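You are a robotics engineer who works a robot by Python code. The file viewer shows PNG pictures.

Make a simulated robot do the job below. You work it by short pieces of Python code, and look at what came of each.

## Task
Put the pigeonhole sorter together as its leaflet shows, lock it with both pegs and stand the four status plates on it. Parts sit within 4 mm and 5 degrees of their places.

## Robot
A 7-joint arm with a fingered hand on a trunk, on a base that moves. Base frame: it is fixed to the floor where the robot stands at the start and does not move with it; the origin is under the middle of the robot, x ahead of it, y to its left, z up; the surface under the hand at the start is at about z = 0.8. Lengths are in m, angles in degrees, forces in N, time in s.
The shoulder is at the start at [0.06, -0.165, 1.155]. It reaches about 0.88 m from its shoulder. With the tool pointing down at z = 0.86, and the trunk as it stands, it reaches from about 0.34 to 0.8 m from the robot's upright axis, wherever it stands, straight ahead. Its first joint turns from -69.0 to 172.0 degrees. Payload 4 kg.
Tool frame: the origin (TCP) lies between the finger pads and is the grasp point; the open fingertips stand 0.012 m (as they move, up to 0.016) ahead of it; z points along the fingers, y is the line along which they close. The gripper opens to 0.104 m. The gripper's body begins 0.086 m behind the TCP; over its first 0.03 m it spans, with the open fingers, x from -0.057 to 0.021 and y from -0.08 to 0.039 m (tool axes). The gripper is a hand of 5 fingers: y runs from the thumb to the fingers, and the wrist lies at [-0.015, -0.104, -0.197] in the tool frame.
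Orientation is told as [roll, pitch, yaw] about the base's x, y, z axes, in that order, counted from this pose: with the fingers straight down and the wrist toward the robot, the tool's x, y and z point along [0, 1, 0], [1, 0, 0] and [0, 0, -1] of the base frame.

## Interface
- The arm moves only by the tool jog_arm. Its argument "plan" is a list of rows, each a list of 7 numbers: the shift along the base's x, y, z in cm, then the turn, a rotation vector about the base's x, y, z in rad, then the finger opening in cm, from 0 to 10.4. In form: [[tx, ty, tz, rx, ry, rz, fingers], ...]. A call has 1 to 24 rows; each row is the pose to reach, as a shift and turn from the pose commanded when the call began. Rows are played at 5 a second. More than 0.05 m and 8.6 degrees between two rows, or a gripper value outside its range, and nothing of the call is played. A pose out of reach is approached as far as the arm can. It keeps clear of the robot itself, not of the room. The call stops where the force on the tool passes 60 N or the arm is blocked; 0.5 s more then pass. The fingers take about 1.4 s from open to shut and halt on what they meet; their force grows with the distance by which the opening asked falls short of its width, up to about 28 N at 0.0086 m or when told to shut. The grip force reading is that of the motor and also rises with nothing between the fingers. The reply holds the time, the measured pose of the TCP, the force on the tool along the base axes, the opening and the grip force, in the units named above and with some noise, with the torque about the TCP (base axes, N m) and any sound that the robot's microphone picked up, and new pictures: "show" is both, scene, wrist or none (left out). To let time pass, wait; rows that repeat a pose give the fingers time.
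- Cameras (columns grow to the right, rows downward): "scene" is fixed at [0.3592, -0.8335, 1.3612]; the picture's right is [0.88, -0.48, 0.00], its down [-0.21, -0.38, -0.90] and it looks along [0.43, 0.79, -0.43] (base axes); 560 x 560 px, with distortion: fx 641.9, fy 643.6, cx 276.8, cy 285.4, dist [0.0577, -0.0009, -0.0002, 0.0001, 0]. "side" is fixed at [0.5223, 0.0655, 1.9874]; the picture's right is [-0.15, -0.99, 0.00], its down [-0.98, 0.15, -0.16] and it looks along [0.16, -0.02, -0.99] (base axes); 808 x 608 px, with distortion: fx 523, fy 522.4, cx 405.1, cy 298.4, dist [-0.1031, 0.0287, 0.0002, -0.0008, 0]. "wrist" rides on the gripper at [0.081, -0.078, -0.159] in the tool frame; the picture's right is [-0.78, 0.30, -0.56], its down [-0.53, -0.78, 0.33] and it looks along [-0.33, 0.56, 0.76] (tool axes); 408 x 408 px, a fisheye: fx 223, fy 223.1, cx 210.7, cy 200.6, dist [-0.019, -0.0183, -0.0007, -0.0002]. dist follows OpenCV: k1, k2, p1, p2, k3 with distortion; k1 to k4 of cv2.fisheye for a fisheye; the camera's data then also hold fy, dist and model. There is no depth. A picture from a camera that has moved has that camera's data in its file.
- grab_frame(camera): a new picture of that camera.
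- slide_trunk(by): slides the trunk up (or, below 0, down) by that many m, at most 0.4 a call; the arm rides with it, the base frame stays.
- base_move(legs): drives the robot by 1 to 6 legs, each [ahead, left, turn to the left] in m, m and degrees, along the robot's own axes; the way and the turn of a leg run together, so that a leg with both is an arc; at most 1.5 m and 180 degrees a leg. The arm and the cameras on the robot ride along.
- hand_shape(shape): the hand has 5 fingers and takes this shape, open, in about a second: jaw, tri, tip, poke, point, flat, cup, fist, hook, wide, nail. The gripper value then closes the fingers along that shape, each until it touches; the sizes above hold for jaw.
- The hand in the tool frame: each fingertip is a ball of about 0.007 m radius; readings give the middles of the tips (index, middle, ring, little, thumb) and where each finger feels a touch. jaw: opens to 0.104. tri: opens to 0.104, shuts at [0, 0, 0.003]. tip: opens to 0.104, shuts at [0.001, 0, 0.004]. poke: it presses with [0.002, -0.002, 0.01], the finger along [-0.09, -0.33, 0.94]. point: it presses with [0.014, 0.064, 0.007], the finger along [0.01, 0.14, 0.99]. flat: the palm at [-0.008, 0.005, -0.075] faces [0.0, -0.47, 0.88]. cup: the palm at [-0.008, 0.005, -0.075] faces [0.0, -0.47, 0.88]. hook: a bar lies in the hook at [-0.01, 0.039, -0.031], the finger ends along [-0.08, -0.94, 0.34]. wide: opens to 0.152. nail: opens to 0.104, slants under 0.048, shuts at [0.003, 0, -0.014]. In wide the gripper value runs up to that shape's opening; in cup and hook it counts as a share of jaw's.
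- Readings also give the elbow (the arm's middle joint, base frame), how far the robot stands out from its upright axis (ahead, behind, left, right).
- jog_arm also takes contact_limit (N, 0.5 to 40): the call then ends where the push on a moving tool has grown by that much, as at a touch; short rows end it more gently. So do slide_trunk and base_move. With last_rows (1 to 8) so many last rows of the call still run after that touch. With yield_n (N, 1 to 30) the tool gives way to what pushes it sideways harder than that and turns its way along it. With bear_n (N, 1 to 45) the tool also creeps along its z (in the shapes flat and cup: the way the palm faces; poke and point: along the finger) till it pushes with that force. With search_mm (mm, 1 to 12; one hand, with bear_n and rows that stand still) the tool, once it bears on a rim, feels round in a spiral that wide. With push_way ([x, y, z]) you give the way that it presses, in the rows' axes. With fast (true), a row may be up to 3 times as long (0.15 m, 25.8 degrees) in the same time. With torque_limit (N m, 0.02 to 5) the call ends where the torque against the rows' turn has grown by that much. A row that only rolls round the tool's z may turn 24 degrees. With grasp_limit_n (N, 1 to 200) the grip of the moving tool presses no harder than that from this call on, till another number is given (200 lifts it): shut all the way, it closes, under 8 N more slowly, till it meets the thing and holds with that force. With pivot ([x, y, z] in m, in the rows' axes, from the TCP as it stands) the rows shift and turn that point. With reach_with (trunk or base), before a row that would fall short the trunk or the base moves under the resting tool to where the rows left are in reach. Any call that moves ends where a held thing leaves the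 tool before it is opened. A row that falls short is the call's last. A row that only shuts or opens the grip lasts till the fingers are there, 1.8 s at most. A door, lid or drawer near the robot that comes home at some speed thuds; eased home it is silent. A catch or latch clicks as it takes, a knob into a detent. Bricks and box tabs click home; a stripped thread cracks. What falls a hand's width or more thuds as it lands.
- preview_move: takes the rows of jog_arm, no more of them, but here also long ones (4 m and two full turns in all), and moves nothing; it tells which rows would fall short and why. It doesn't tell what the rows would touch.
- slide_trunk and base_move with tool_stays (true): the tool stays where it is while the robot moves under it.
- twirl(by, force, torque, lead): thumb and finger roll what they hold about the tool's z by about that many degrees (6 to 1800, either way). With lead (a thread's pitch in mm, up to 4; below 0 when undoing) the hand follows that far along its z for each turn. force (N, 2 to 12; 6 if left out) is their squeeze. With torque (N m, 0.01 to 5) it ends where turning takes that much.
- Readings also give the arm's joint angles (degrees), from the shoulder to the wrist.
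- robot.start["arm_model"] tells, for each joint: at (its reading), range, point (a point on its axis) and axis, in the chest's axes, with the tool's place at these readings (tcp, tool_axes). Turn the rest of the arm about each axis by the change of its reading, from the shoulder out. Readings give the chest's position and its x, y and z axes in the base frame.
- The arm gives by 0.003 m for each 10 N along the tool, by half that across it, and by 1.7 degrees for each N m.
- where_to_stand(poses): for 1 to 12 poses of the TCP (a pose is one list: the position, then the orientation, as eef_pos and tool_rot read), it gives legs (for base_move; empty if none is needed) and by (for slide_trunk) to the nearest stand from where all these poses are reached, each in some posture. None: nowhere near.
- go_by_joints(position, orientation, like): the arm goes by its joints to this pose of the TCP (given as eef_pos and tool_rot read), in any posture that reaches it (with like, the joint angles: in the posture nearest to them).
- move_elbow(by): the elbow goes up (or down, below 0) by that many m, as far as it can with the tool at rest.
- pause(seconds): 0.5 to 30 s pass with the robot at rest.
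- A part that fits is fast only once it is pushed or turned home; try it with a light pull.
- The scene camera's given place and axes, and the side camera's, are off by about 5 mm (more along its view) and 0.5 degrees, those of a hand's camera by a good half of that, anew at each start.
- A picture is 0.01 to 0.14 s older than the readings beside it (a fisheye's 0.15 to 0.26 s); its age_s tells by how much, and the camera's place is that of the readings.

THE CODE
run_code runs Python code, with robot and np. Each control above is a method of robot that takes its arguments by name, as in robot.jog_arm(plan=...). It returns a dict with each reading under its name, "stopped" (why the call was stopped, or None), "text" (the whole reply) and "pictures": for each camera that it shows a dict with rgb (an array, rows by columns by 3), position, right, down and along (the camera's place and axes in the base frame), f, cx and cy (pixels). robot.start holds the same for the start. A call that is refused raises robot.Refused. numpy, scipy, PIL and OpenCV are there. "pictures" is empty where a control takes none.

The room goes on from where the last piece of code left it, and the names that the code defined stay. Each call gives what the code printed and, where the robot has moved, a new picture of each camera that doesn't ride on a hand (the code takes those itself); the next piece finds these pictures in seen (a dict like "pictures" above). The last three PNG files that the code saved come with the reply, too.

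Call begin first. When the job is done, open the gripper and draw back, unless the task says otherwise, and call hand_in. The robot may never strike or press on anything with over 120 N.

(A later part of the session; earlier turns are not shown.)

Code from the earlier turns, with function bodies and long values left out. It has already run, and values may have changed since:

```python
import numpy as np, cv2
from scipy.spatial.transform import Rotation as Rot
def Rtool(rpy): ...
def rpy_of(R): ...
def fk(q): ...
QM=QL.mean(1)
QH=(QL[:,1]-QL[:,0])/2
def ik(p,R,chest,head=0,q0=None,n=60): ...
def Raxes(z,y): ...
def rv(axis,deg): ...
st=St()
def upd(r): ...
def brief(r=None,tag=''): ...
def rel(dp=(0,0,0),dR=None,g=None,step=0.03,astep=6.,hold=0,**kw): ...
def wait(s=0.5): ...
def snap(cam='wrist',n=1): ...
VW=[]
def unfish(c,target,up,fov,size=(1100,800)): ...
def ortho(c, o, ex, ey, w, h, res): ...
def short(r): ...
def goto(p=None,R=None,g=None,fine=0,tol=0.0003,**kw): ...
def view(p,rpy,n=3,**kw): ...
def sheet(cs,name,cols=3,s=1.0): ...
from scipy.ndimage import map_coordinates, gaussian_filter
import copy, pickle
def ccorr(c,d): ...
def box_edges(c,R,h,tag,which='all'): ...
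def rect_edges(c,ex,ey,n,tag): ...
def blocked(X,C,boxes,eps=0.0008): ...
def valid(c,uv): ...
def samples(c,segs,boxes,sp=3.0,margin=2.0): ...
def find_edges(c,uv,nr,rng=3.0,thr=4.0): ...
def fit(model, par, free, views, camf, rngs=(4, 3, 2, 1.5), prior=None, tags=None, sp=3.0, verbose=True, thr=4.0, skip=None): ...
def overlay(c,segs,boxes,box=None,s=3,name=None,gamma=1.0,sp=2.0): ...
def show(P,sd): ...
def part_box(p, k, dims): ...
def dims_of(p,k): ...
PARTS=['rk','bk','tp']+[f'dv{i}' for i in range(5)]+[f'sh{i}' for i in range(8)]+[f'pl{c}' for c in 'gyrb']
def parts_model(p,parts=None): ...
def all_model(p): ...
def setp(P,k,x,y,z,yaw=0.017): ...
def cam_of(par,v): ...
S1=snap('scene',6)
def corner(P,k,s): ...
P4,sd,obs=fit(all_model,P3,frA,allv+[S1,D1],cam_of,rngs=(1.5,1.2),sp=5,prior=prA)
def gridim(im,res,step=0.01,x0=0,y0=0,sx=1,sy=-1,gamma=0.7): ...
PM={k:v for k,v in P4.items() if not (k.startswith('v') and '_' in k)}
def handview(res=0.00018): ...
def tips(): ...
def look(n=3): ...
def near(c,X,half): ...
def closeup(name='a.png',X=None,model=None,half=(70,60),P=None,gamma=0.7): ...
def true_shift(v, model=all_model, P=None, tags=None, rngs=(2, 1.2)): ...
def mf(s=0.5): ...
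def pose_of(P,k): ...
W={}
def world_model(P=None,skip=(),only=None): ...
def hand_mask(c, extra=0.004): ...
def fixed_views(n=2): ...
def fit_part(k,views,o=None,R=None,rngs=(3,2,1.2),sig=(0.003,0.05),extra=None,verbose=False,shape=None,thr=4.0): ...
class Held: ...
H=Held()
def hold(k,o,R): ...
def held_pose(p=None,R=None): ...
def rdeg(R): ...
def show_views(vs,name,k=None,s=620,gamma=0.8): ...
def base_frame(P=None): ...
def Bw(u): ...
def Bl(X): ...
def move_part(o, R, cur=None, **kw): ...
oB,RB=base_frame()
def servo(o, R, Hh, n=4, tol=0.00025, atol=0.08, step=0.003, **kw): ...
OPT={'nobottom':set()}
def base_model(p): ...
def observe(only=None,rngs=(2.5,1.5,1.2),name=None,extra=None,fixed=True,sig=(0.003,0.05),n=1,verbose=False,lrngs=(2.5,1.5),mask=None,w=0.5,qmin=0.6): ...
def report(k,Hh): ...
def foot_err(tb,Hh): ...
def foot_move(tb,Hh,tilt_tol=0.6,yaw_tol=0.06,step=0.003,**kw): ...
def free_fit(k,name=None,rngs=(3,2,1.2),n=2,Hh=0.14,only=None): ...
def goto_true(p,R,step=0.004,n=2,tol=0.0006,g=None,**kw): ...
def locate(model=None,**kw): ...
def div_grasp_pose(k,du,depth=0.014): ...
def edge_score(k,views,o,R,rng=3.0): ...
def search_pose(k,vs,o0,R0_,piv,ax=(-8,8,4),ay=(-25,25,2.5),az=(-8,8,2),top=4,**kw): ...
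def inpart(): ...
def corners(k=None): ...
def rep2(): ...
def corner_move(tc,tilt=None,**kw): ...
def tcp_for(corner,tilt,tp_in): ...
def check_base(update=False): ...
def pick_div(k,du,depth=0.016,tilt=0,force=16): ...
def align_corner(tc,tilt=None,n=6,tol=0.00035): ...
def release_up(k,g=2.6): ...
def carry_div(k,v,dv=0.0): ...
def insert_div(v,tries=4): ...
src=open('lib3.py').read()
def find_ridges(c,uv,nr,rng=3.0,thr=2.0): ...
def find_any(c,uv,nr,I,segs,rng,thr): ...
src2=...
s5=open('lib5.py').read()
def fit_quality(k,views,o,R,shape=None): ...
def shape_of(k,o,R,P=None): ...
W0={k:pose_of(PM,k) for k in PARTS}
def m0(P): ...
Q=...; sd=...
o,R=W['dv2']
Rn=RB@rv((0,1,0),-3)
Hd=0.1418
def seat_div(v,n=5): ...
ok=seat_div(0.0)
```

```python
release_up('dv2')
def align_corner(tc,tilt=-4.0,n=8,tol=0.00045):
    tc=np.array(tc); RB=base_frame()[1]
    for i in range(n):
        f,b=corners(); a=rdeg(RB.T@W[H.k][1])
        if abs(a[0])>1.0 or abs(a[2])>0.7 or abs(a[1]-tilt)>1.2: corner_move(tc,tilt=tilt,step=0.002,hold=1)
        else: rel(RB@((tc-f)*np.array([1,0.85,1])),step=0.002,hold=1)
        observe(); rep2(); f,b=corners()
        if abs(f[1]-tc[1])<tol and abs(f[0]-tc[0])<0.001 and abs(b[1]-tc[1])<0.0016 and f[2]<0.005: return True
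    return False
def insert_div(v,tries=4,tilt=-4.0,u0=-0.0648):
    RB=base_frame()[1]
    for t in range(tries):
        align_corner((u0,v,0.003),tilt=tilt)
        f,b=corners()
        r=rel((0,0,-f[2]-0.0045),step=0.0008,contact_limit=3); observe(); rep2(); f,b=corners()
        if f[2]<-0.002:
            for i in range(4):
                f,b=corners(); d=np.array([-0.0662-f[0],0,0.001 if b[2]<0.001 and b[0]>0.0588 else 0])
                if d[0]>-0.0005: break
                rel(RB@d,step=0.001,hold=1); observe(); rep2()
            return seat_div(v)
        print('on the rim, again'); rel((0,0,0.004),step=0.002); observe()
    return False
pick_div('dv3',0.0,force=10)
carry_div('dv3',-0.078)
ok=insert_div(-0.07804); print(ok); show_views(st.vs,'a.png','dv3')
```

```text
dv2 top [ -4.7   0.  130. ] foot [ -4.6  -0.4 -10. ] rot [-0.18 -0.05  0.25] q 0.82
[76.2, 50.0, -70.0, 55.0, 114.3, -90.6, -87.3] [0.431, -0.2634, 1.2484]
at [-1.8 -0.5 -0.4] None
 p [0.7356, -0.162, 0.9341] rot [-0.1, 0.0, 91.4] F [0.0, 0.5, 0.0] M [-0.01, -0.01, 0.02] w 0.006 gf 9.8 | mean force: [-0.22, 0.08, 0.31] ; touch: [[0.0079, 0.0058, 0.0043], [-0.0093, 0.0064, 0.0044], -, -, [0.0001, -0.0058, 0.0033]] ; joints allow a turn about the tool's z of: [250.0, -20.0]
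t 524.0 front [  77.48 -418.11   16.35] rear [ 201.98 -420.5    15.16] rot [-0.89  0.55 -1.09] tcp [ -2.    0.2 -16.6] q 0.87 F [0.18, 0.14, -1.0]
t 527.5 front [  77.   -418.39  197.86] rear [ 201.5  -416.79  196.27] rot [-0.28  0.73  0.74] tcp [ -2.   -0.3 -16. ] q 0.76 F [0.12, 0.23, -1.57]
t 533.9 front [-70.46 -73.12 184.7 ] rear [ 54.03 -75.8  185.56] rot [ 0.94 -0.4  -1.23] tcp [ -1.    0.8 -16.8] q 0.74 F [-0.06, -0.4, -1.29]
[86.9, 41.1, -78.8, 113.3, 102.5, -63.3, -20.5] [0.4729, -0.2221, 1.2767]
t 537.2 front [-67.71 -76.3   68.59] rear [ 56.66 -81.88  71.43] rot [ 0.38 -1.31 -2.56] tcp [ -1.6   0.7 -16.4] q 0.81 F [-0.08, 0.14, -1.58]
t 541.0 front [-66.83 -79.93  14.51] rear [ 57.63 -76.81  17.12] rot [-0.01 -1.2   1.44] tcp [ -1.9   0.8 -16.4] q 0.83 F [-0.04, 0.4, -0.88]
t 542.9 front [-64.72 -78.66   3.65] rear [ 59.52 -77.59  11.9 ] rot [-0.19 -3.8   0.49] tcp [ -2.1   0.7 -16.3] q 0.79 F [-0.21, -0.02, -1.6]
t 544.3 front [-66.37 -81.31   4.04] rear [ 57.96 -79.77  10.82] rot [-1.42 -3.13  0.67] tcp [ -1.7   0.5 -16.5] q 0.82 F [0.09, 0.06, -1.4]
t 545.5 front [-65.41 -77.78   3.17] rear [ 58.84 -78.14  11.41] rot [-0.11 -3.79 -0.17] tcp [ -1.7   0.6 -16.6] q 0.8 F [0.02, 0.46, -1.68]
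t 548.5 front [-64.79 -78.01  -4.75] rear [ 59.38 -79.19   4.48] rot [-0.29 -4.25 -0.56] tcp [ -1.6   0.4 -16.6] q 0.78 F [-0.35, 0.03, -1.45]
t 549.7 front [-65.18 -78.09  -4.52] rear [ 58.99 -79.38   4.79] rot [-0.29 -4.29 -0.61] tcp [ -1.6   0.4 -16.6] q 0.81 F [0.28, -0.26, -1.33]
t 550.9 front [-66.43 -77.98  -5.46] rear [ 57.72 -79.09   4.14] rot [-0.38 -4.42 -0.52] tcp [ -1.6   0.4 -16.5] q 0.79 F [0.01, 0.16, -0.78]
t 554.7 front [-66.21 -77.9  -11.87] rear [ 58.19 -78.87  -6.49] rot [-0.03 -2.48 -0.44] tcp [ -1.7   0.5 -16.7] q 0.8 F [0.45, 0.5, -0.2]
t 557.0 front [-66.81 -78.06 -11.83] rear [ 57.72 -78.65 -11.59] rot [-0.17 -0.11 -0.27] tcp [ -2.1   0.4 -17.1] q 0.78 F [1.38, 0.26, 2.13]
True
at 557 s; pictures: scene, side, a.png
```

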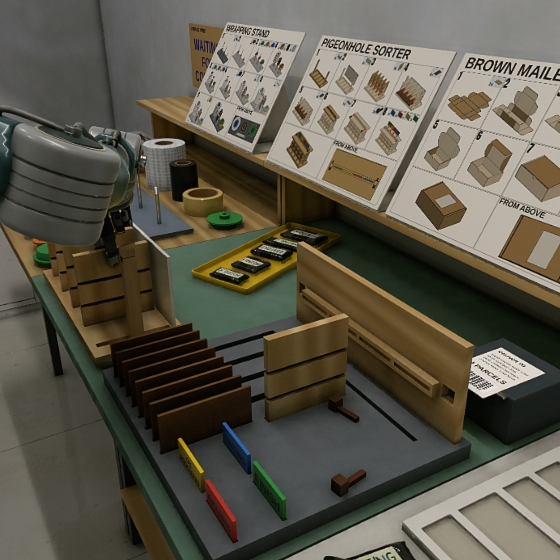

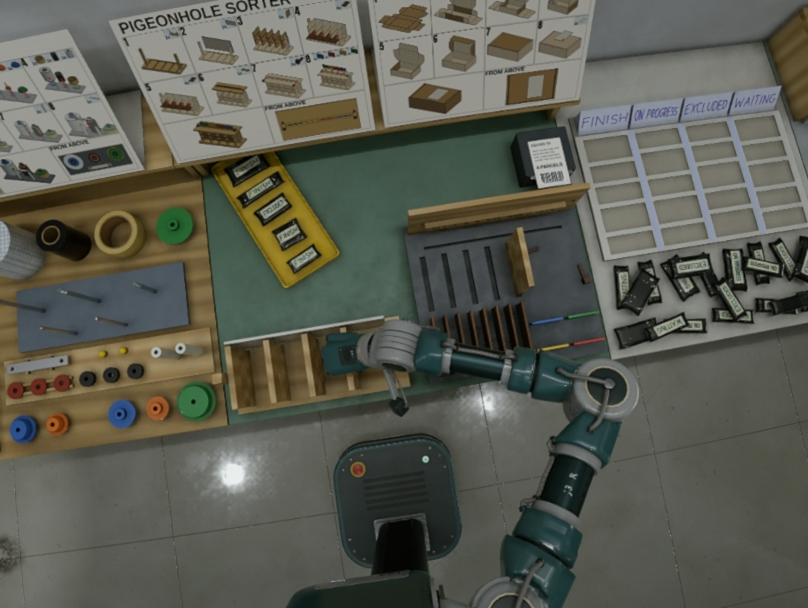

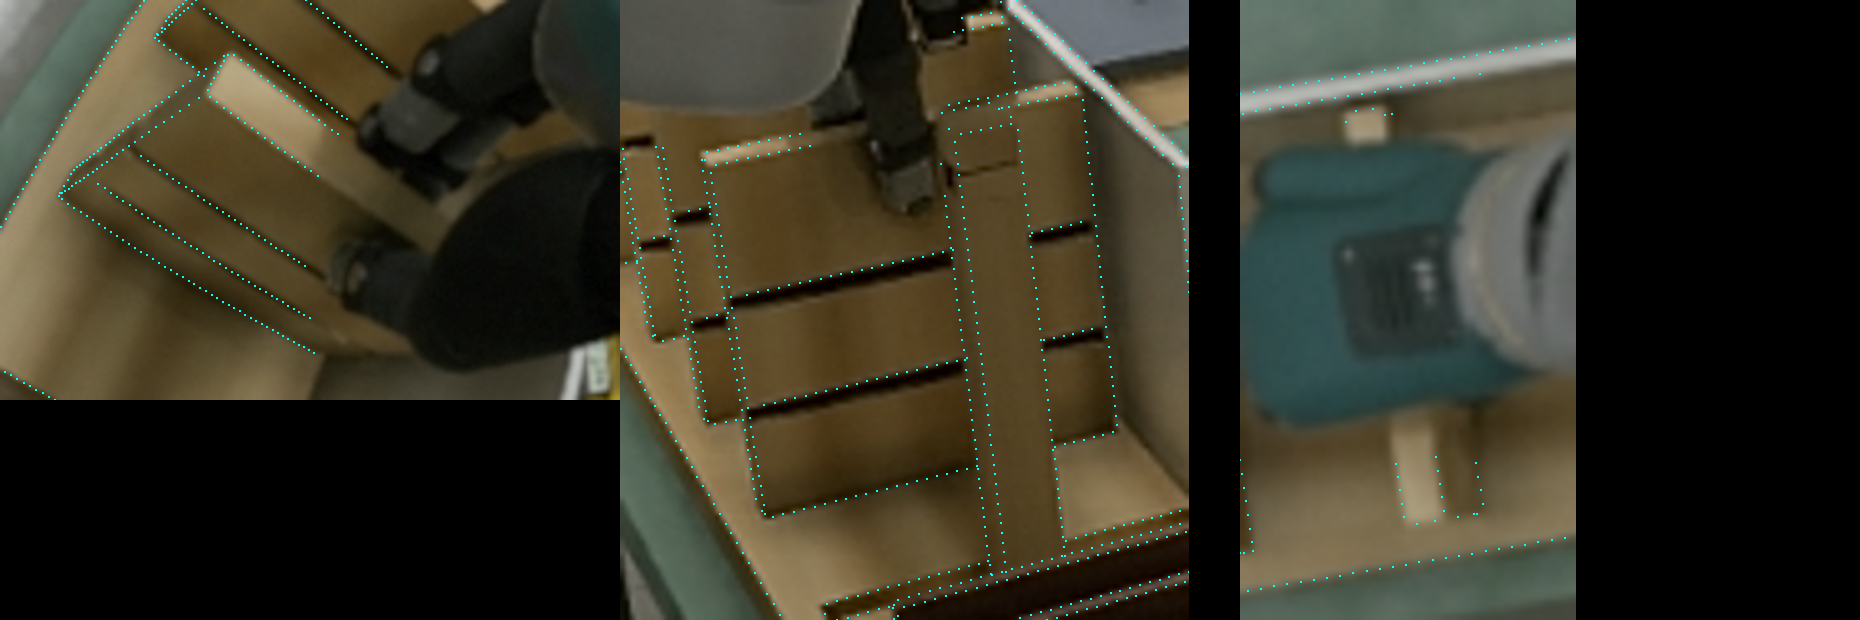

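```python
release_up('dv3')
o,R=W['dv4']
for tilt in (0,4,8):
    Rg=rv(R[:,1],tilt)@Rtool((0,0,91.2))
    for dz in (0,0.21):
        q,e,m,_=ik(o+R@np.array([0.031,0,-0.016+dz]),Rg,st.r['chest position'],q0=np.radians([76,50,-70,55,114,-90,-87])); print(tilt,dz,np.degrees(q).round(),round(e,4),round(m))
```

```text
dv3 top [ -4.9 -78.1 130.1] foot [ -4.7 -78.4  -9.9] rot [-0.1  -0.06 -0.28] q 0.82
0 0 [  68.   35.  -51.   21.   95.  -94. -111.] 0.0182 19
0 0.21 [  91.   35.  -66.   16.  103. -109. -102.] 0.0 6
4 0 [  69.   35.  -57.   21.   98.  -96. -108.] 0.0292 19
4 0.21 [  89.   36.  -60.   20.   98. -111.  -97.] 0.0128 4
8 0 [  70.   34.  -61.   21.  100.  -98. -105.] 0.0403 17
8 0.21 [  90.   36.  -62.   21.  100. -114.  -95.] 0.0241 1
at 563 s; pictures: scene, side
```

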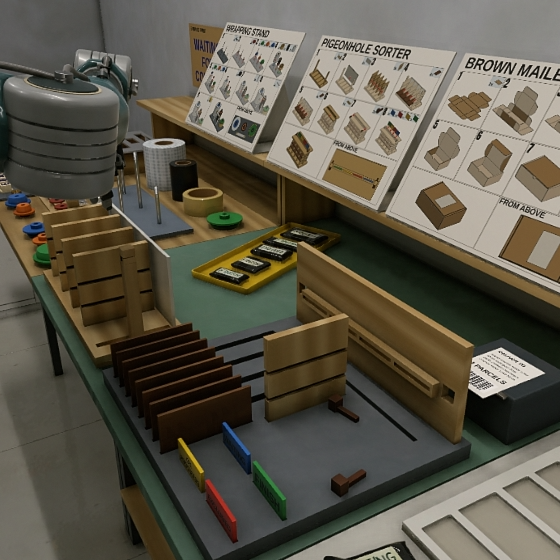

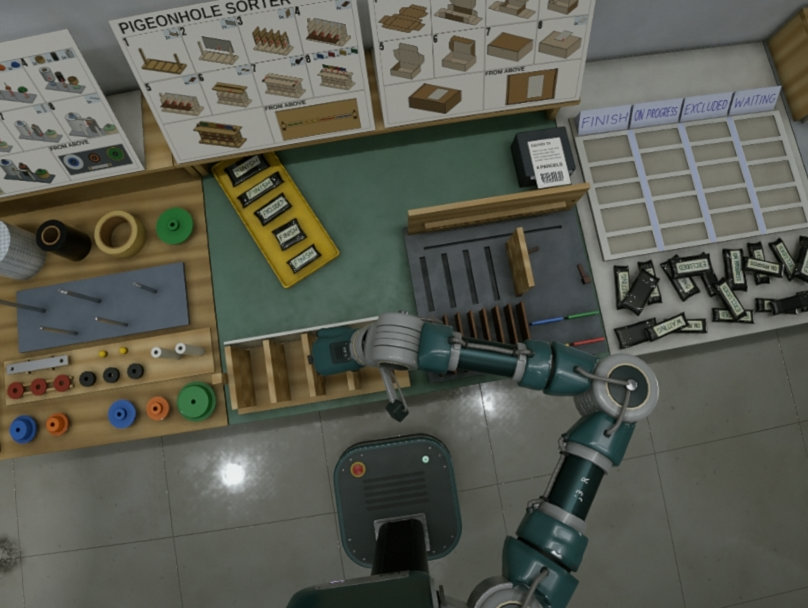

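```python
rel((0,0,0.07))
upd(robot.base_move(legs=[[0.015,-0.12,0]])); brief(); print(st.r['robot x, y, heading'])
locate(rngs=(5,3,2,1.2)); print(st.tp-st.p,rdeg(st.tR@st.R.T))
pick_div('dv4',0.031,tilt=6,force=16)
rel((0,0,0.009),step=0.0015); rel((0,0,0.03),step=0.003); observe(rngs=(4,2.5,1.2)); observe(rngs=(4,2.5,1.2)); rep2()
rel((0,0,0.17),step=0.012); observe(rngs=(4,2.5,1.2),name='a.png'); rep2()
```

```text
p [0.5999, 0.0545, 1.1068] rot [-6.0, -0.7, 91.9] F [0.6, -0.6, -0.1] M [0.01, -0.03, -0.03] w 0.0272 gf 0.1 | 
[0.1548, 0.0293, -0.0]
[ 0.0005 -0.001  -0.0006] [-0.06 -0.03  0.05]
[79.5, 40.6, -73.7, 50.1, 114.9, -92.4, -79.9] [0.4852, -0.3388, 1.2486]
at [-0.  -0.5 -0.6] None
 p [0.7697, -0.2133, 0.9338] rot [5.9, 0.3, 91.4] F [-0.5, -1.4, 0.5] M [0.04, -0.01, 0.04] w 0.0062 gf 16.2 | mean force: [0.01, 0.08, 0.12] ; touch: [[0.0092, 0.0063, 0.0037], [-0.0094, 0.0061, 0.0032], -, -, [-0.0002, -0.0062, 0.0024]] ; joints allow a turn about the tool's z of: [230.0, -10.0]
t 583.2 front [  85.34 -467.7    19.53] rear [ 209.61 -470.28   26.99] rot [-1.28 -3.42 -1.23] tcp [ 31.2  -0.3 -16.9] q 0.88 F [0.11, 0.25, -1.59]
t 587.1 front [  83.49 -473.27  192.15] rear [ 207.86 -470.03  197.37] rot [-1.31 -2.42  1.46] tcp [ 31.9  -0.1 -17.1] q 0.76 F [0.17, -0.02, -1.3]
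at 587 s; pictures: scene, side, a.png
```

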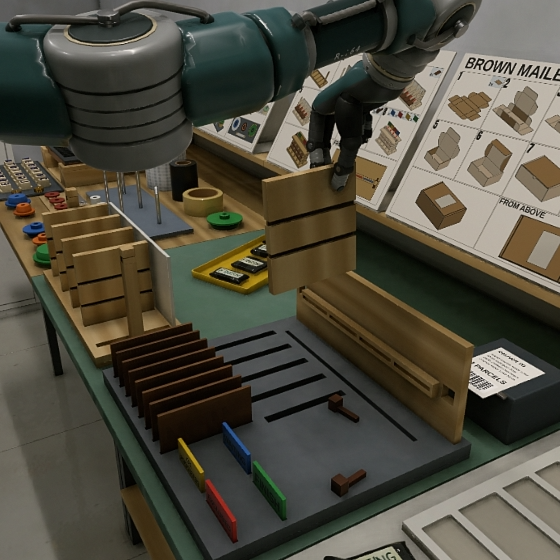

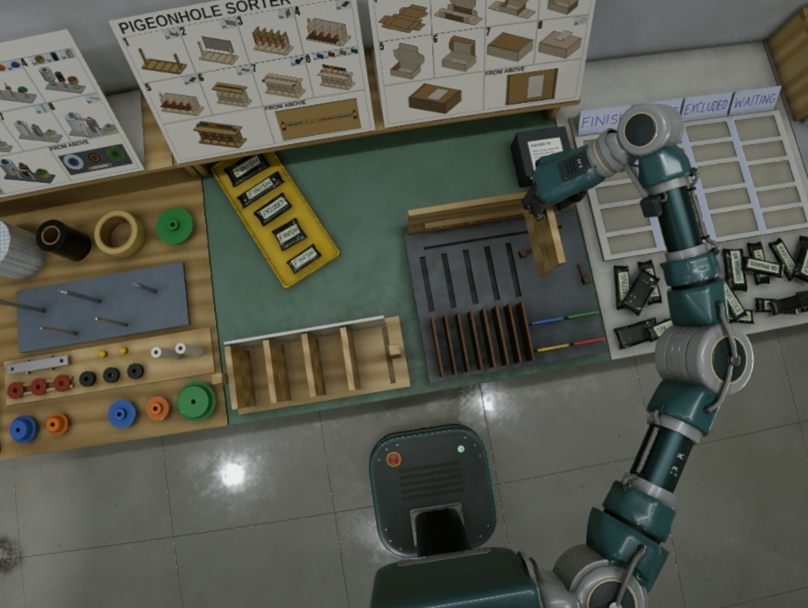

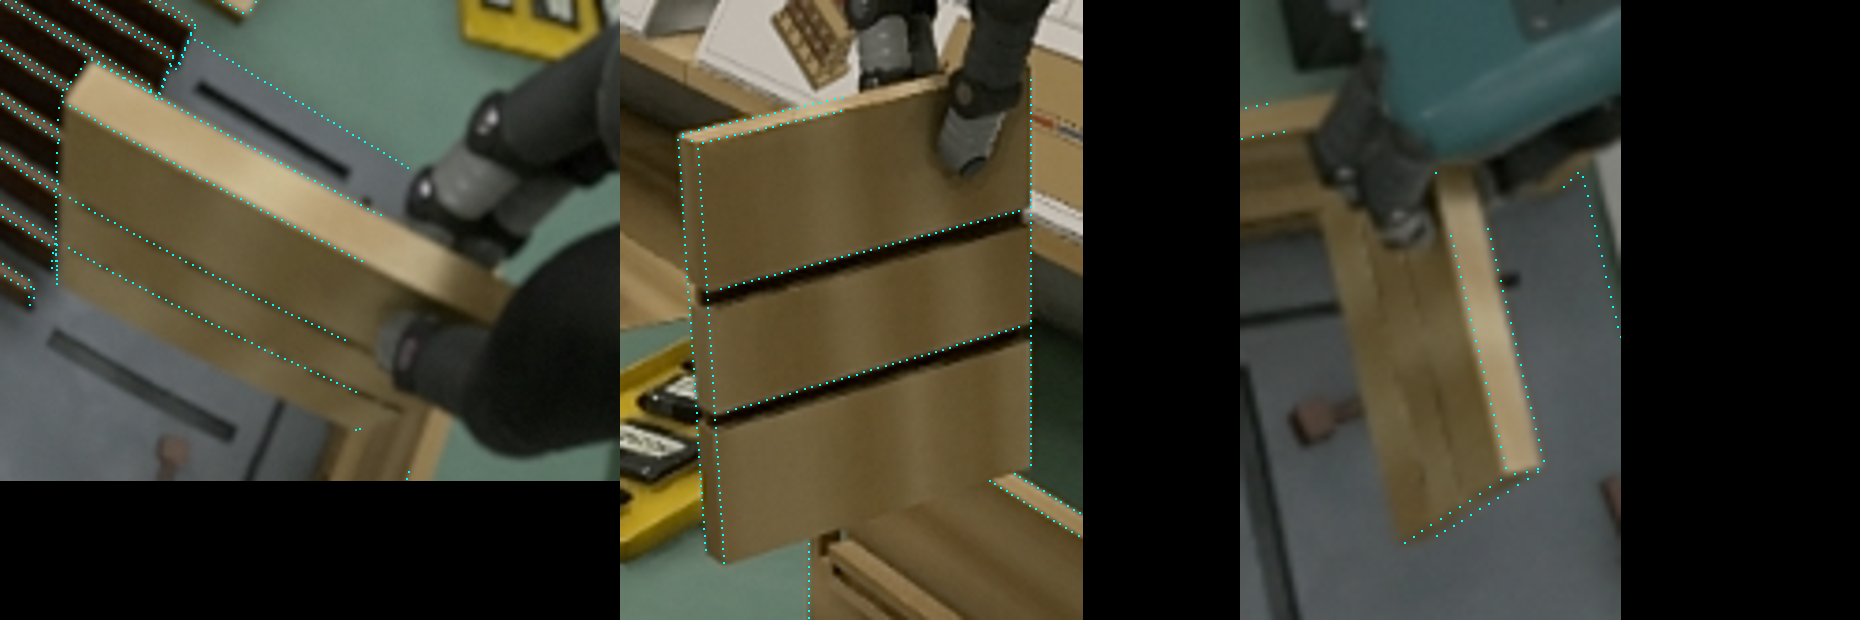

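```python
corner_move((-0.069,-0.141,0.19),step=0.015); observe(rngs=(4,2.5,1.2)); rep2(); print(st.r['joint angles'],st.r['elbow'])
corner_move((-0.068,-0.141,0.085),tilt=-1.5,step=0.008); observe(rngs=(4,2.5,1.2)); rep2(); print(Bl(st.tp))
assert st.q>0.5 and Bl(st.tp)[0]>0.018
r=corner_move((-0.0655,-0.146,0.015),tilt=-1.5,step=0.004,contact_limit=3); observe(name='a.png'); rep2(); print(r['stopped'],Bl(st.tp),st.r['tool_rot'])
```

```text
t 594.5 front [ -65.25 -136.34  185.07] rear [  58.85 -138.18  195.19] rot [ 0.65 -4.67 -0.82] tcp [ 32.5   0.2 -17.1] q 0.83 F [-0.15, 0.35, -1.07]
[85.8, 29.8, -78.3, 101.5, 106.1, -65.7, -19.4] [0.5229, -0.2897, 1.2773]
t 598.2 front [ -65.17 -140.68   84.75] rear [  59.27 -141.32   89.22] rot [-0.19 -2.06 -0.3 ] tcp [ 31.7   0.1 -16.8] q 0.73 F [-0.36, -0.4, -1.19]
[ 0.0242 -0.1406  0.2131]
t 602.7 front [ -64.75 -146.44   14.69] rear [  59.7  -146.5    19.08] rot [ 0.06 -2.02 -0.03] tcp [ 30.9  -0.2 -16.4] q 0.8 F [0.07, 0.07, -1.33]
None [ 0.0239 -0.1468  0.1432] [9.5, -0.7, 91.2]
at 603 s; pictures: scene, side, a.png
```

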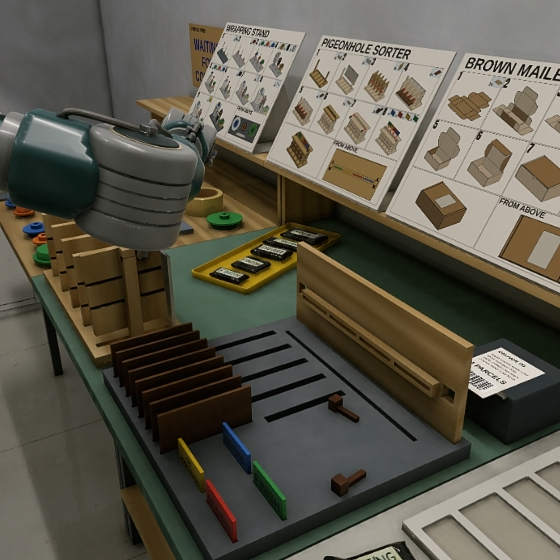

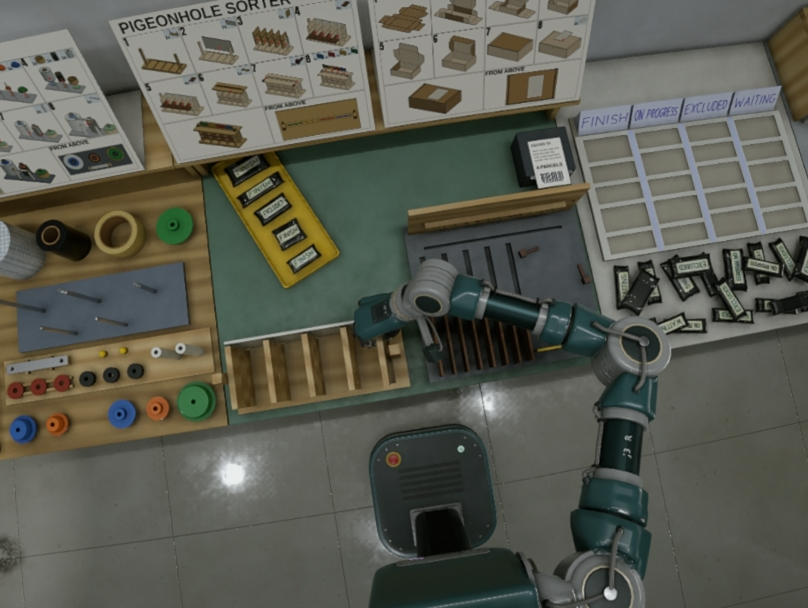

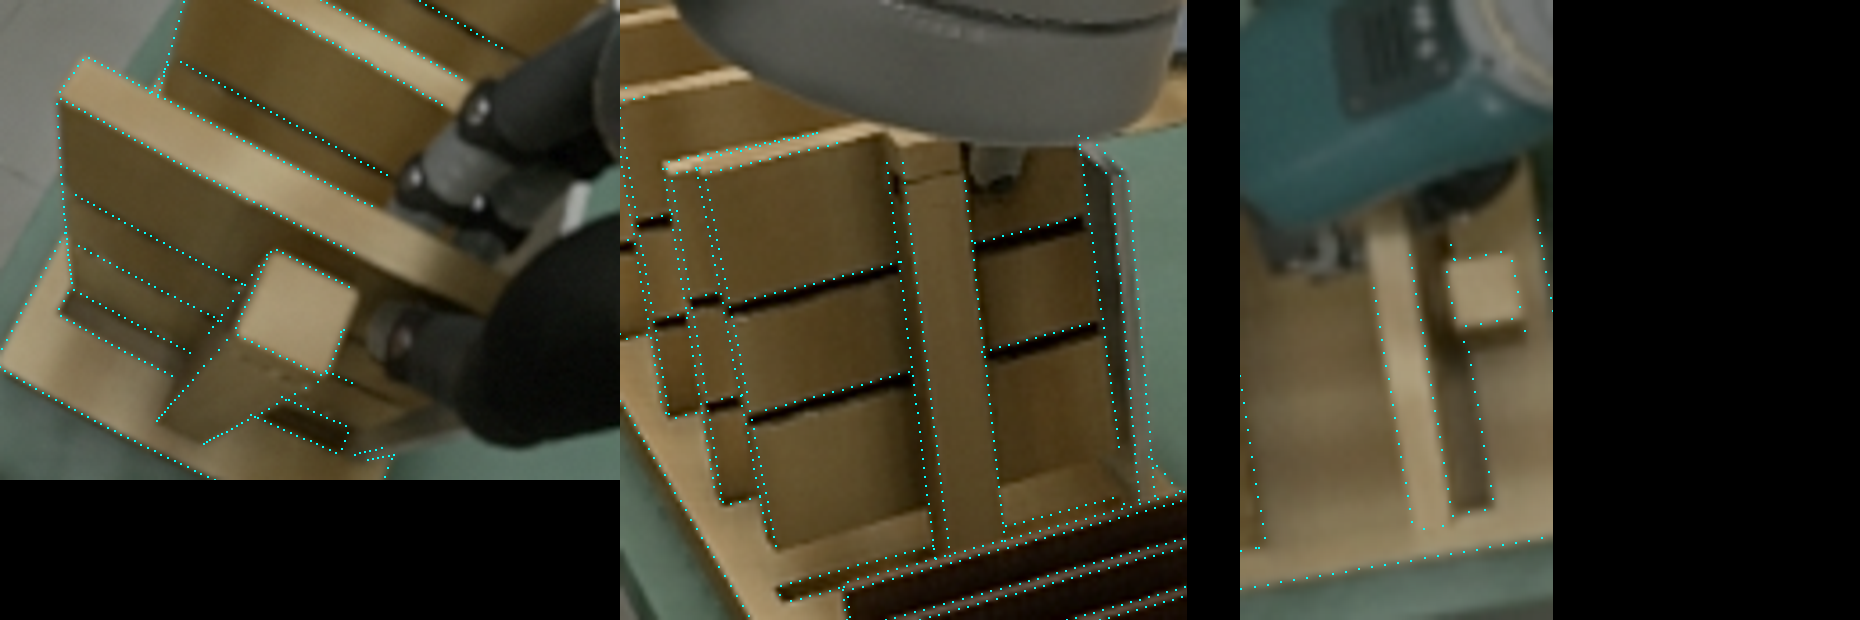

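```python
r=corner_move((-0.0652,-0.153,0.004),tilt=-2.0,step=0.002,contact_limit=3); observe(); rep2(); assert not r['stopped']
ok=insert_div(-0.1561,tries=2,tilt=-2.0,u0=-0.0655); print(ok); show_views(st.vs,'a.png','dv4')
```

```text
t 604.9 front [ -65.75 -155.55    4.16] rear [  58.72 -156.46    7.64] rot [-1.55 -1.59 -0.44] tcp [ 31.1  -0.3 -16.2] q 0.83 F [-0.41, -0.04, -1.21]
t 606.1 front [ -66.13 -156.29    2.96] rear [  58.33 -156.17    7.16] rot [-0.1  -1.93  0.05] tcp [ 31.2  -0.2 -16.1] q 0.8 F [0.33, 0.4, -0.95]
t 609.1 front [ -64.21 -155.48   -5.87] rear [  60.16 -155.82    0.23] rot [-0.11 -2.81 -0.16] tcp [ 31.3   0.3 -16.5] q 0.83 F [-0.49, 0.05, -0.39]
t 610.7 front [ -66.32 -156.17   -6.05] rear [  57.99 -155.49    1.1 ] rot [ 0.15 -3.29  0.32] tcp [ 31.9   0.2 -16.4] q 0.84 F [-0.35, -0.07, -1.55]
t 614.7 front [ -65.68 -155.88  -11.98] rear [  58.82 -156.4    -9.49] rot [ 0.02 -1.14 -0.24] tcp [ 31.3   0.2 -16.1] q 0.85 F [0.28, 0.34, -0.42]
t 616.5 front [ -66.65 -156.05  -11.94] rear [  57.88 -156.05  -11.89] rot [ 0.04 -0.02 -0.  ] tcp [ 31.1   0.1 -16.4] q 0.85 F [0.65, -0.48, 1.69]
True
at 617 s; pictures: scene, side, a.png
```

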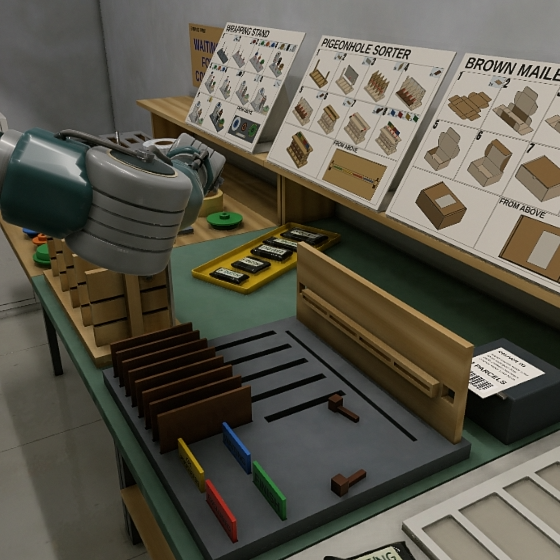

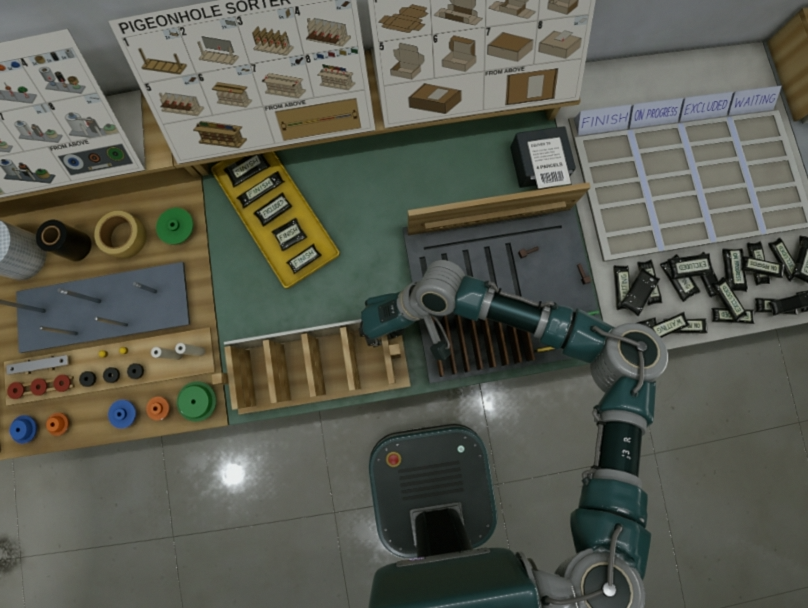

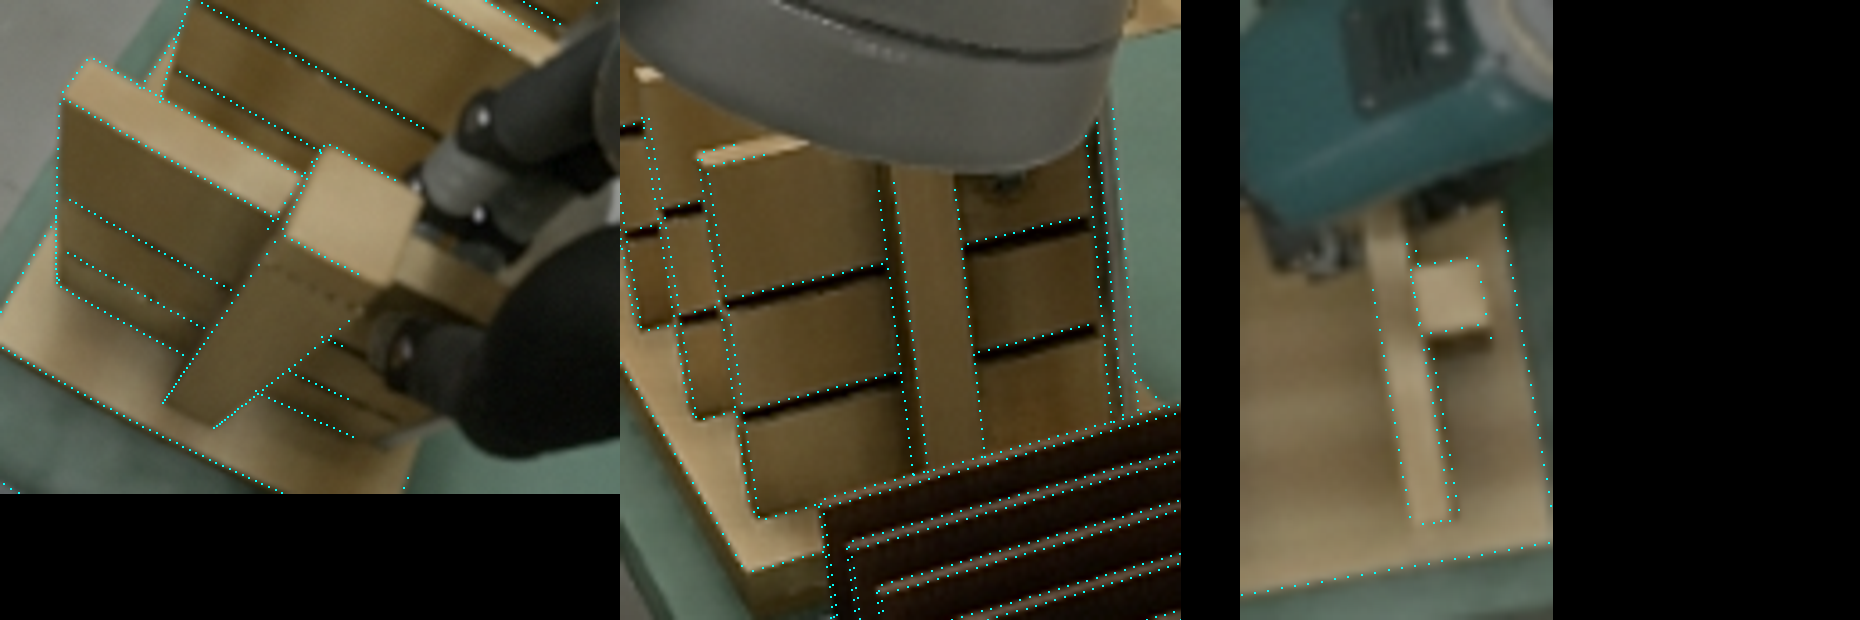

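```python
release_up('dv4'); Q=check_base()
pickle.dump((PM,W),open('state1.pkl','wb'))
def Rpick(phi): return rv((0,0,1),1.25)@Raxes((np.cos(np.radians(phi)),0,-np.sin(np.radians(phi))),(0,1,0))
def Rins(phi): return rv((0,0,1),1.25)@Raxes((np.cos(np.radians(phi)),-np.sin(np.radians(phi)),0),(0,0,-1))
def chain(poses,chest,q0,n=6):
    out=[];q=np.radians(q0); pp,RR=poses[0]; q,e,m,pts=ik(pp,RR,chest,q0=q); worst=(m,e); minj6=abs(np.degrees(q[5])); out.append(np.degrees(q).round())
    for p,R in poses[1:]:
        w=Rot.from_matrix(R@RR.T).as_rotvec()
        for s in np.arange(1,n+1)/n:
            q,e,m,pts=ik(np.array(pp)+s*(np.array(p)-np.array(pp)),Rot.from_rotvec(w*s).as_matrix()@RR,chest,q0=q,n=14); worst=(min(worst[0],m),max(worst[1],e)); minj6=min(minj6,abs(np.degrees(q[5])))
        pp,RR=p,R; out.append(np.degrees(q).round())
    return worst,minj6,out
for phi in (0,15):
  for base in [(-0.1,0.15),(-0.03,0.15),(-0.1,0.25),(-0.03,0.25),(0.05,0.25),(-0.03,0.35)]:
    for cz in (1.2,1.3,1.38):
        s=''
        for ys,yi in ((-0.012,0.367),(-0.208,0.133)):
            w,j6,out=chain([((0.538,ys,0.85),Rpick(phi)),((0.50,ys,0.95),Rpick(phi)),((0.39,yi,0.90),Rins(phi)),((0.51,yi,0.862),Rins(phi))],(base[0],base[1],cz),[30,60,-40,100,80,-40,-70],n=4)
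            s+=f'  marg {w[0]:.0f} err {w[1]:.3f} j6min {j6:.0f} |'
        print(phi,base,cz,s)
```

```text
dv4 top [  -4.6 -156.2  130. ] foot [  -4.7 -156.2  -10. ] rot [0.   0.02 0.23] q 0.82
base shift mm/mrad [np.float64(0.0), np.float64(-0.45), np.float64(-1.18)] [np.float64(0.19), np.float64(0.31), np.float64(1.34)]
0 (-0.1, 0.15) 1.2   marg 11 err 0.000 j6min 10 |  marg 0 err 0.063 j6min 44 |
0 (-0.1, 0.15) 1.3   marg 6 err 0.000 j6min 11 |  marg 0 err 0.185 j6min 28 |
0 (-0.1, 0.15) 1.38   marg 0 err 0.162 j6min 2 |  marg 0 err 0.268 j6min 13 |
0 (-0.03, 0.15) 1.2   marg 10 err 0.000 j6min 8 |  marg 0 err 0.039 j6min 45 |
0 (-0.03, 0.15) 1.3   marg 10 err 0.000 j6min 13 |  marg 0 err 0.142 j6min 26 |
0 (-0.03, 0.15) 1.38   marg 3 err 0.000 j6min 1 |  marg 0 err 0.265 j6min 12 |
0 (-0.1, 0.25) 1.2   marg 0 err 0.038 j6min 43 |  marg 0 err 0.125 j6min 48 |
0 (-0.1, 0.25) 1.3   marg 0 err 0.147 j6min 34 |  marg 0 err 0.232 j6min 32 |
0 (-0.1, 0.25) 1.38   marg 0 err 0.273 j6min 20 |  marg 0 err 0.287 j6min 23 |
0 (-0.03, 0.25) 1.2   marg 0 err 0.022 j6min 44 |  marg 0 err 0.077 j6min 49 |
0 (-0.03, 0.25) 1.3   marg 0 err 0.123 j6min 33 |  marg 0 err 0.219 j6min 32 |
0 (-0.03, 0.25) 1.38   marg 0 err 0.215 j6min 19 |  marg 0 err 0.263 j6min 21 |
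0 (0.05, 0.25) 1.2   marg 0 err 0.468 j6min 26 |  marg 0 err 0.052 j6min 43 |
0 (0.05, 0.25) 1.3   marg 16 err 0.000 j6min 12 |  marg 0 err 0.161 j6min 27 |
0 (0.05, 0.25) 1.38   marg 17 err 0.000 j6min 14 |  marg 0 err 0.268 j6min 16 |
0 (-0.03, 0.35) 1.2   marg 0 err 0.040 j6min 46 |  marg 0 err 0.173 j6min 38 |
0 (-0.03, 0.35) 1.3   marg 0 err 0.143 j6min 27 |  marg 0 err 0.244 j6min 21 |
0 (-0.03, 0.35) 1.38   marg 0 err 0.269 j6min 13 |  marg 0 err 1.667 j6min 34 |
15 (-0.1, 0.15) 1.2   marg 1 err 0.000 j6min 29 |  marg 9 err 0.000 j6min 55 |
15 (-0.1, 0.15) 1.3   marg 0 err 0.113 j6min 37 |  marg 0 err 0.062 j6min 46 |
15 (-0.1, 0.15) 1.38   marg 0 err 0.241 j6min 29 |  marg 0 err 0.185 j6min 34 |
15 (-0.03, 0.15) 1.2   marg 2 err 0.000 j6min 1 |  marg 6 err 0.000 j6min 58 |
15 (-0.03, 0.15) 1.3   marg 0 err 0.014 j6min 6 |  marg 0 err 0.031 j6min 46 |
15 (-0.03, 0.15) 1.38   marg 0 err 0.088 j6min 16 |  marg 0 err 0.131 j6min 33 |
15 (-0.1, 0.25) 1.2   marg 13 err 0.000 j6min 50 |  marg 0 err 0.018 j6min 53 |
15 (-0.1, 0.25) 1.3   marg 0 err 0.018 j6min 40 |  marg 0 err 0.126 j6min 41 |
15 (-0.1, 0.25) 1.38   marg 0 err 0.129 j6min 33 |  marg 0 err 0.189 j6min 29 |
15 (-0.03, 0.25) 1.2   marg 8 err 0.000 j6min 51 |  marg 4 err 0.000 j6min 55 |
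15 (-0.03, 0.25) 1.3   marg 0 err 0.000 j6min 41 |  marg 0 err 0.094 j6min 41 |
15 (-0.03, 0.25) 1.38   marg 0 err 0.093 j6min 33 |  marg 0 err 0.197 j6min 28 |
15 (0.05, 0.25) 1.2   marg 0 err 0.033 j6min 54 |  marg 0 err 0.066 j6min 58 |
15 (0.05, 0.25) 1.3   marg 0 err 0.000 j6min 41 |  marg 0 err 0.060 j6min 41 |
15 (0.05, 0.25) 1.38   marg 0 err 0.082 j6min 32 |  marg 0 err 0.174 j6min 25 |
15 (-0.03, 0.35) 1.2   marg 7 err 0.000 j6min 58 |  marg 0 err 0.101 j6min 56 |
15 (-0.03, 0.35) 1.3   marg 0 err 0.032 j6min 47 |  marg 0 err 0.134 j6min 41 |
15 (-0.03, 0.35) 1.38   marg 0 err 0.134 j6min 34 |  marg 0 err 0.204 j6min 30 |
at 622 s; pictures: scene, side
```

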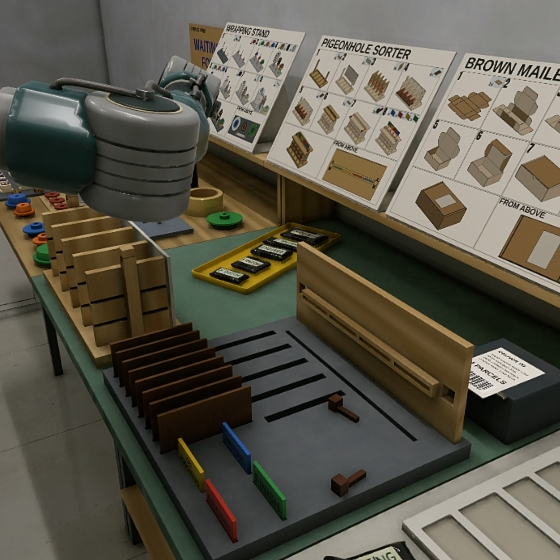

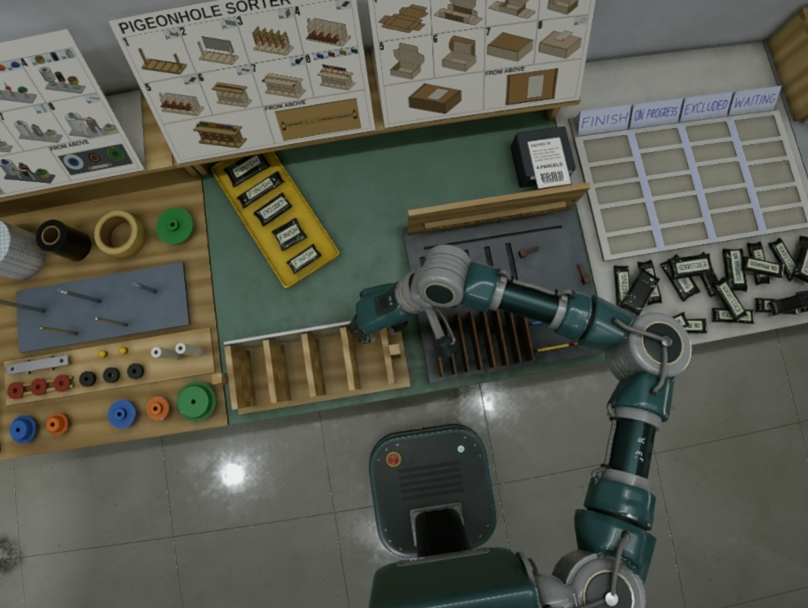

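```python
rng_=np.random.default_rng(0)
def branches(p,R,chest,n=25,head=0):
    sols=[]
    for i in range(n):
        q0=QM+QH*rng_.uniform(-0.8,0.8,7); q0[:4]=np.radians([30,50,-40,100])+rng_.normal(0,0.4,4)
        q,e,m,pts=ik(p,R,chest,q0=q0,n=50,head=head)
        if e<0.001 and m>3 and not any(np.abs(q-s[0])[4:].max()<np.radians(60) for s in sols): sols.append((q,m,pts[3]))
    return sols
def Rdn(phi): return rv((0,0,1),1.25)@Raxes((np.cos(np.radians(phi)),np.sin(np.radians(phi)),0),(0,0,1))
for chest in [(-0.08,0.2,1.2),(-0.08,0.2,1.3)]:
    print(chest)
    for nm,p,R in [('pick0',(0.538,-0.012,0.85),Rpick(0)),('pick7',(0.538,-0.208,0.85),Rpick(0)),('upL',(0.41,0.367,0.862),Rins(0)),('upR',(0.41,0.133,0.862),Rins(0)),('dnL',(0.41,0.367,0.862),Rdn(0)),('dnR',(0.41,0.133,0.862),Rdn(0))]:
        for q,m,el in branches(p,R,chest): print('  ',nm,np.degrees(q).round(),round(m),el.round(2))
```

```text
(-0.08, 0.2, 1.2)
   pick0 [ 31.  56. -65.  83.  40.  31. -72.] 61 [ 0.09 -0.23  1.03]
   pick0 [  9.  40. -23.  83. -26.  28. -25.] 61 [ 0.04 -0.18  0.94]
   pick0 [  7.  36. -17.  83. 142. -30. 163.] 9 [ 0.03 -0.16  0.93]
   pick0 [  52.   58.  -96.   83. -116.  -40.   95.] 48 [ 0.13 -0.24  1.08]
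   pick7 [ 19.  51. -26.  52. -15.  57. -27.] 50 [ 0.07 -0.22  1.  ]
   pick7 [  57.   60. -109.   52. -130.  -65.  126.] 34 [ 0.13 -0.25  1.1 ]
   pick7 [ 16.  35.  10.  52. 125. -67. 168.] 4 [ 0.07 -0.16  0.94]
   upL [  27.   -3.  -73.   95.  -25.  -89. -109.] 20 [0.14 0.07 0.9 ]
   upL [  79.  -10. -122.   95. -154.   88.  125.] 10 [0.3  0.11 1.12]
   upL [  6. -14. -52.  95. 136.  74.  49.] 9 [0.02 0.13 0.88]
   upR [ 33.  40. -77. 123. -11. -80. -99.] 21 [ 0.13 -0.17  0.98]
   upR [ -7.  12. -29. 123. 160.  66.  33.] 4 [-0.04 -0.02  0.87]
   dnL [  22.   -3.  -80.   61. -109.  -87.  119.] 20 [0.11 0.07 0.89]
   dnL [ 14.  -5. -65.  61.  56.  79. -57.] 18 [0.07 0.09 0.88]
   dnR [  13.   31.  -67.   87. -112.  -81.  130.] 34 [ 0.05 -0.12  0.91]
   dnR [  3.  25. -51.  87.  56.  71. -44.] 44 [ 0.01 -0.09  0.89]
(-0.08, 0.2, 1.3)
   pick0 [  9.  19.  -2.  60. 128. -49. 155.] 17 [ 0.05 -0.07  0.99]
   pick0 [ 10.  25. -13.  60. -38.  45. -32.] 48 [ 0.05 -0.1   1.  ]
   pick0 [  46.   44. -101.   60. -118.  -53.  100.] 46 [ 0.16 -0.19  1.12]
   pick0 [ 29.  43. -68.  60.  33.  44. -68.] 58 [ 0.11 -0.18  1.08]
   upL [ 26.  -2. -79.  80. -27. -77. -97.] 21 [0.13 0.07 1.  ]
   upL [  5. -12. -51.  80. 131.  61.  62.] 11 [0.02 0.12 0.97]
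   upR [ 22.  36. -74. 108. -22. -67. -96.] 36 [ 0.09 -0.14  1.04]
   upR [ -1.  23. -44. 108. 153.  56.  59.] 11 [-0.01 -0.08  0.98]
   dnR [  16.   20.  -75.   58. -111.  -93.  144.] 22 [ 0.07 -0.06  0.99]
   dnR [  0.   8. -34.  58.  31.  78. -22.] 31 [-0.   -0.    0.96]
at 622 s; pictures: none, as the robot has not moved
```

```python
goto((0.66,0.08,1.16),Rtool((0,0,45)),g=1.1)
upd(robot.base_move(legs=[[-0.22,0.17,0]])); brief(); print(st.r['robot x, y, heading'],st.r['chest position'])
upd(robot.slide_trunk(by=-0.08)); brief(); print(st.r['chest position'],st.r['joint angles'])
def jpath(q1,q2,chest,tips_=((0,0,0),(0.037,0,0.118),(-0.037,0,0.118),(0.081,-0.078,-0.159))):
    out=[]
    for s in np.linspace(0,1,9):
        p,R,pts,_=fk(q1+s*(q2-q1)); out.append(np.r_[np.concatenate([chest+p+R@np.array(t) for t in tips_]),chest+pts[3]])
    return np.round(np.array(out),2)
ch=np.array(st.r['chest position']); pB=np.array((0.36,0.22,1.05))
qB,e,m,_=ik(pB,Rins(0),ch,q0=np.radians([33,40,-77,123,-11,-80,-99])); print(np.degrees(qB).round(),e,m)
print(jpath(np.radians(st.r['joint angles']),qB,ch))
pA=np.array((0.42,-0.05,1.02)); qA,e,m,_=ik(pA,Rpick(0),ch,q0=np.radians([31,56,-65,83,40,31,-72])); print(np.degrees(qA).round(),e,m)
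print(jpath(qA,qB,ch)); print(rpy_of(Rins(0)),rpy_of(Rpick(0)))
```

```text
p [0.4405, 0.254, 1.1609] rot [-0.1, 0.3, 44.9] F [-0.8, -0.7, -1.1] M [0.0, -0.01, -0.03] w 0.0109 gf 0.2 | 
[-0.0632, 0.2009, 0.2] [-0.0574, 0.201, 1.301]
 p [0.4397, 0.253, 1.0803] rot [0.2, 0.4, 44.7] F [-0.1, 0.1, 0.4] M [0.01, 0.0, 0.0] w 0.0109 gf 0.0 | 
[-0.0573, 0.2015, 1.2211] [93.9, 34.2, -84.4, 112.2, 74.5, -65.7, 37.3]
[  30.   10.  -63.  141.  -18. -115. -128.] 0.029496957578655437 0.0
[[ 0.44  0.26  1.08  0.41  0.28  0.96  0.46  0.23  0.96  0.33  0.26  1.24  0.29 -0.13  1.24]
 [ 0.43  0.25  1.04  0.43  0.24  0.92  0.5   0.21  0.94  0.29  0.25  1.17  0.3  -0.12  1.2 ]
 [ 0.43  0.25  1.02  0.46  0.22  0.91  0.52  0.22  0.95  0.27  0.23  1.12  0.3  -0.1   1.16]
 [ 0.43  0.26  1.01  0.49  0.22  0.92  0.54  0.24  0.96  0.26  0.21  1.09  0.3  -0.09  1.12]
 [ 0.42  0.27  1.02  0.51  0.23  0.94  0.54  0.27  0.99  0.25  0.19  1.07  0.29 -0.07  1.08]
 [ 0.41  0.27  1.03  0.52  0.23  0.98  0.53  0.29  1.02  0.25  0.18  1.07  0.27 -0.05  1.03]
 [ 0.4   0.27  1.04  0.51  0.24  1.02  0.52  0.3   1.05  0.24  0.17  1.09  0.24 -0.04  1.  ]
 [ 0.38  0.26  1.05  0.5   0.23  1.05  0.5   0.3   1.07  0.23  0.15  1.11  0.21 -0.02  0.96]
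 [ 0.36  0.23  1.06  0.48  0.21  1.06  0.48  0.28  1.07  0.21  0.14  1.13  0.18 -0.    0.93]]
[ 10.  93. -51. 122.  67.  36. -89.] 1.851085819872753e-15 21.575049600869498
[[ 0.42 -0.05  1.02  0.54 -0.05  0.98  0.54 -0.05  1.06  0.26 -0.13  0.94  0.01 -0.3   1.23]
 [ 0.4   0.03  0.96  0.52  0.04  0.92  0.52  0.06  0.99  0.26 -0.09  0.91  0.02 -0.3   1.17]
 [ 0.39  0.1   0.93  0.5   0.12  0.88  0.5   0.15  0.94  0.26 -0.05  0.9   0.04 -0.28  1.11]
 [ 0.38  0.15  0.91  0.49  0.18  0.86  0.48  0.22  0.92  0.27 -0.01  0.91  0.06 -0.25  1.06]
 [ 0.38  0.2   0.91  0.49  0.22  0.87  0.47  0.27  0.92  0.28  0.03  0.94  0.09 -0.22  1.01]
 [ 0.38  0.23  0.93  0.5   0.24  0.91  0.48  0.3   0.94  0.28  0.07  0.98  0.11 -0.17  0.98]
 [ 0.39  0.24  0.97  0.51  0.25  0.96  0.49  0.32  0.98  0.27  0.1   1.03  0.14 -0.12  0.95]
 [ 0.38  0.24  1.02  0.51  0.23  1.01  0.49  0.31  1.02  0.25  0.12  1.08  0.16 -0.06  0.94]
 [ 0.36  0.23  1.06  0.48  0.21  1.06  0.48  0.28  1.07  0.21  0.14  1.13  0.18 -0.    0.93]]
solution.py:74: UserWarning: Gimbal lock detected. Setting third angle to zero since it is not possible to uniquely determine all angles.
[178.75  90.     0.  ] [-90.     0.    91.25]
at 628 s; pictures: scene, side
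```

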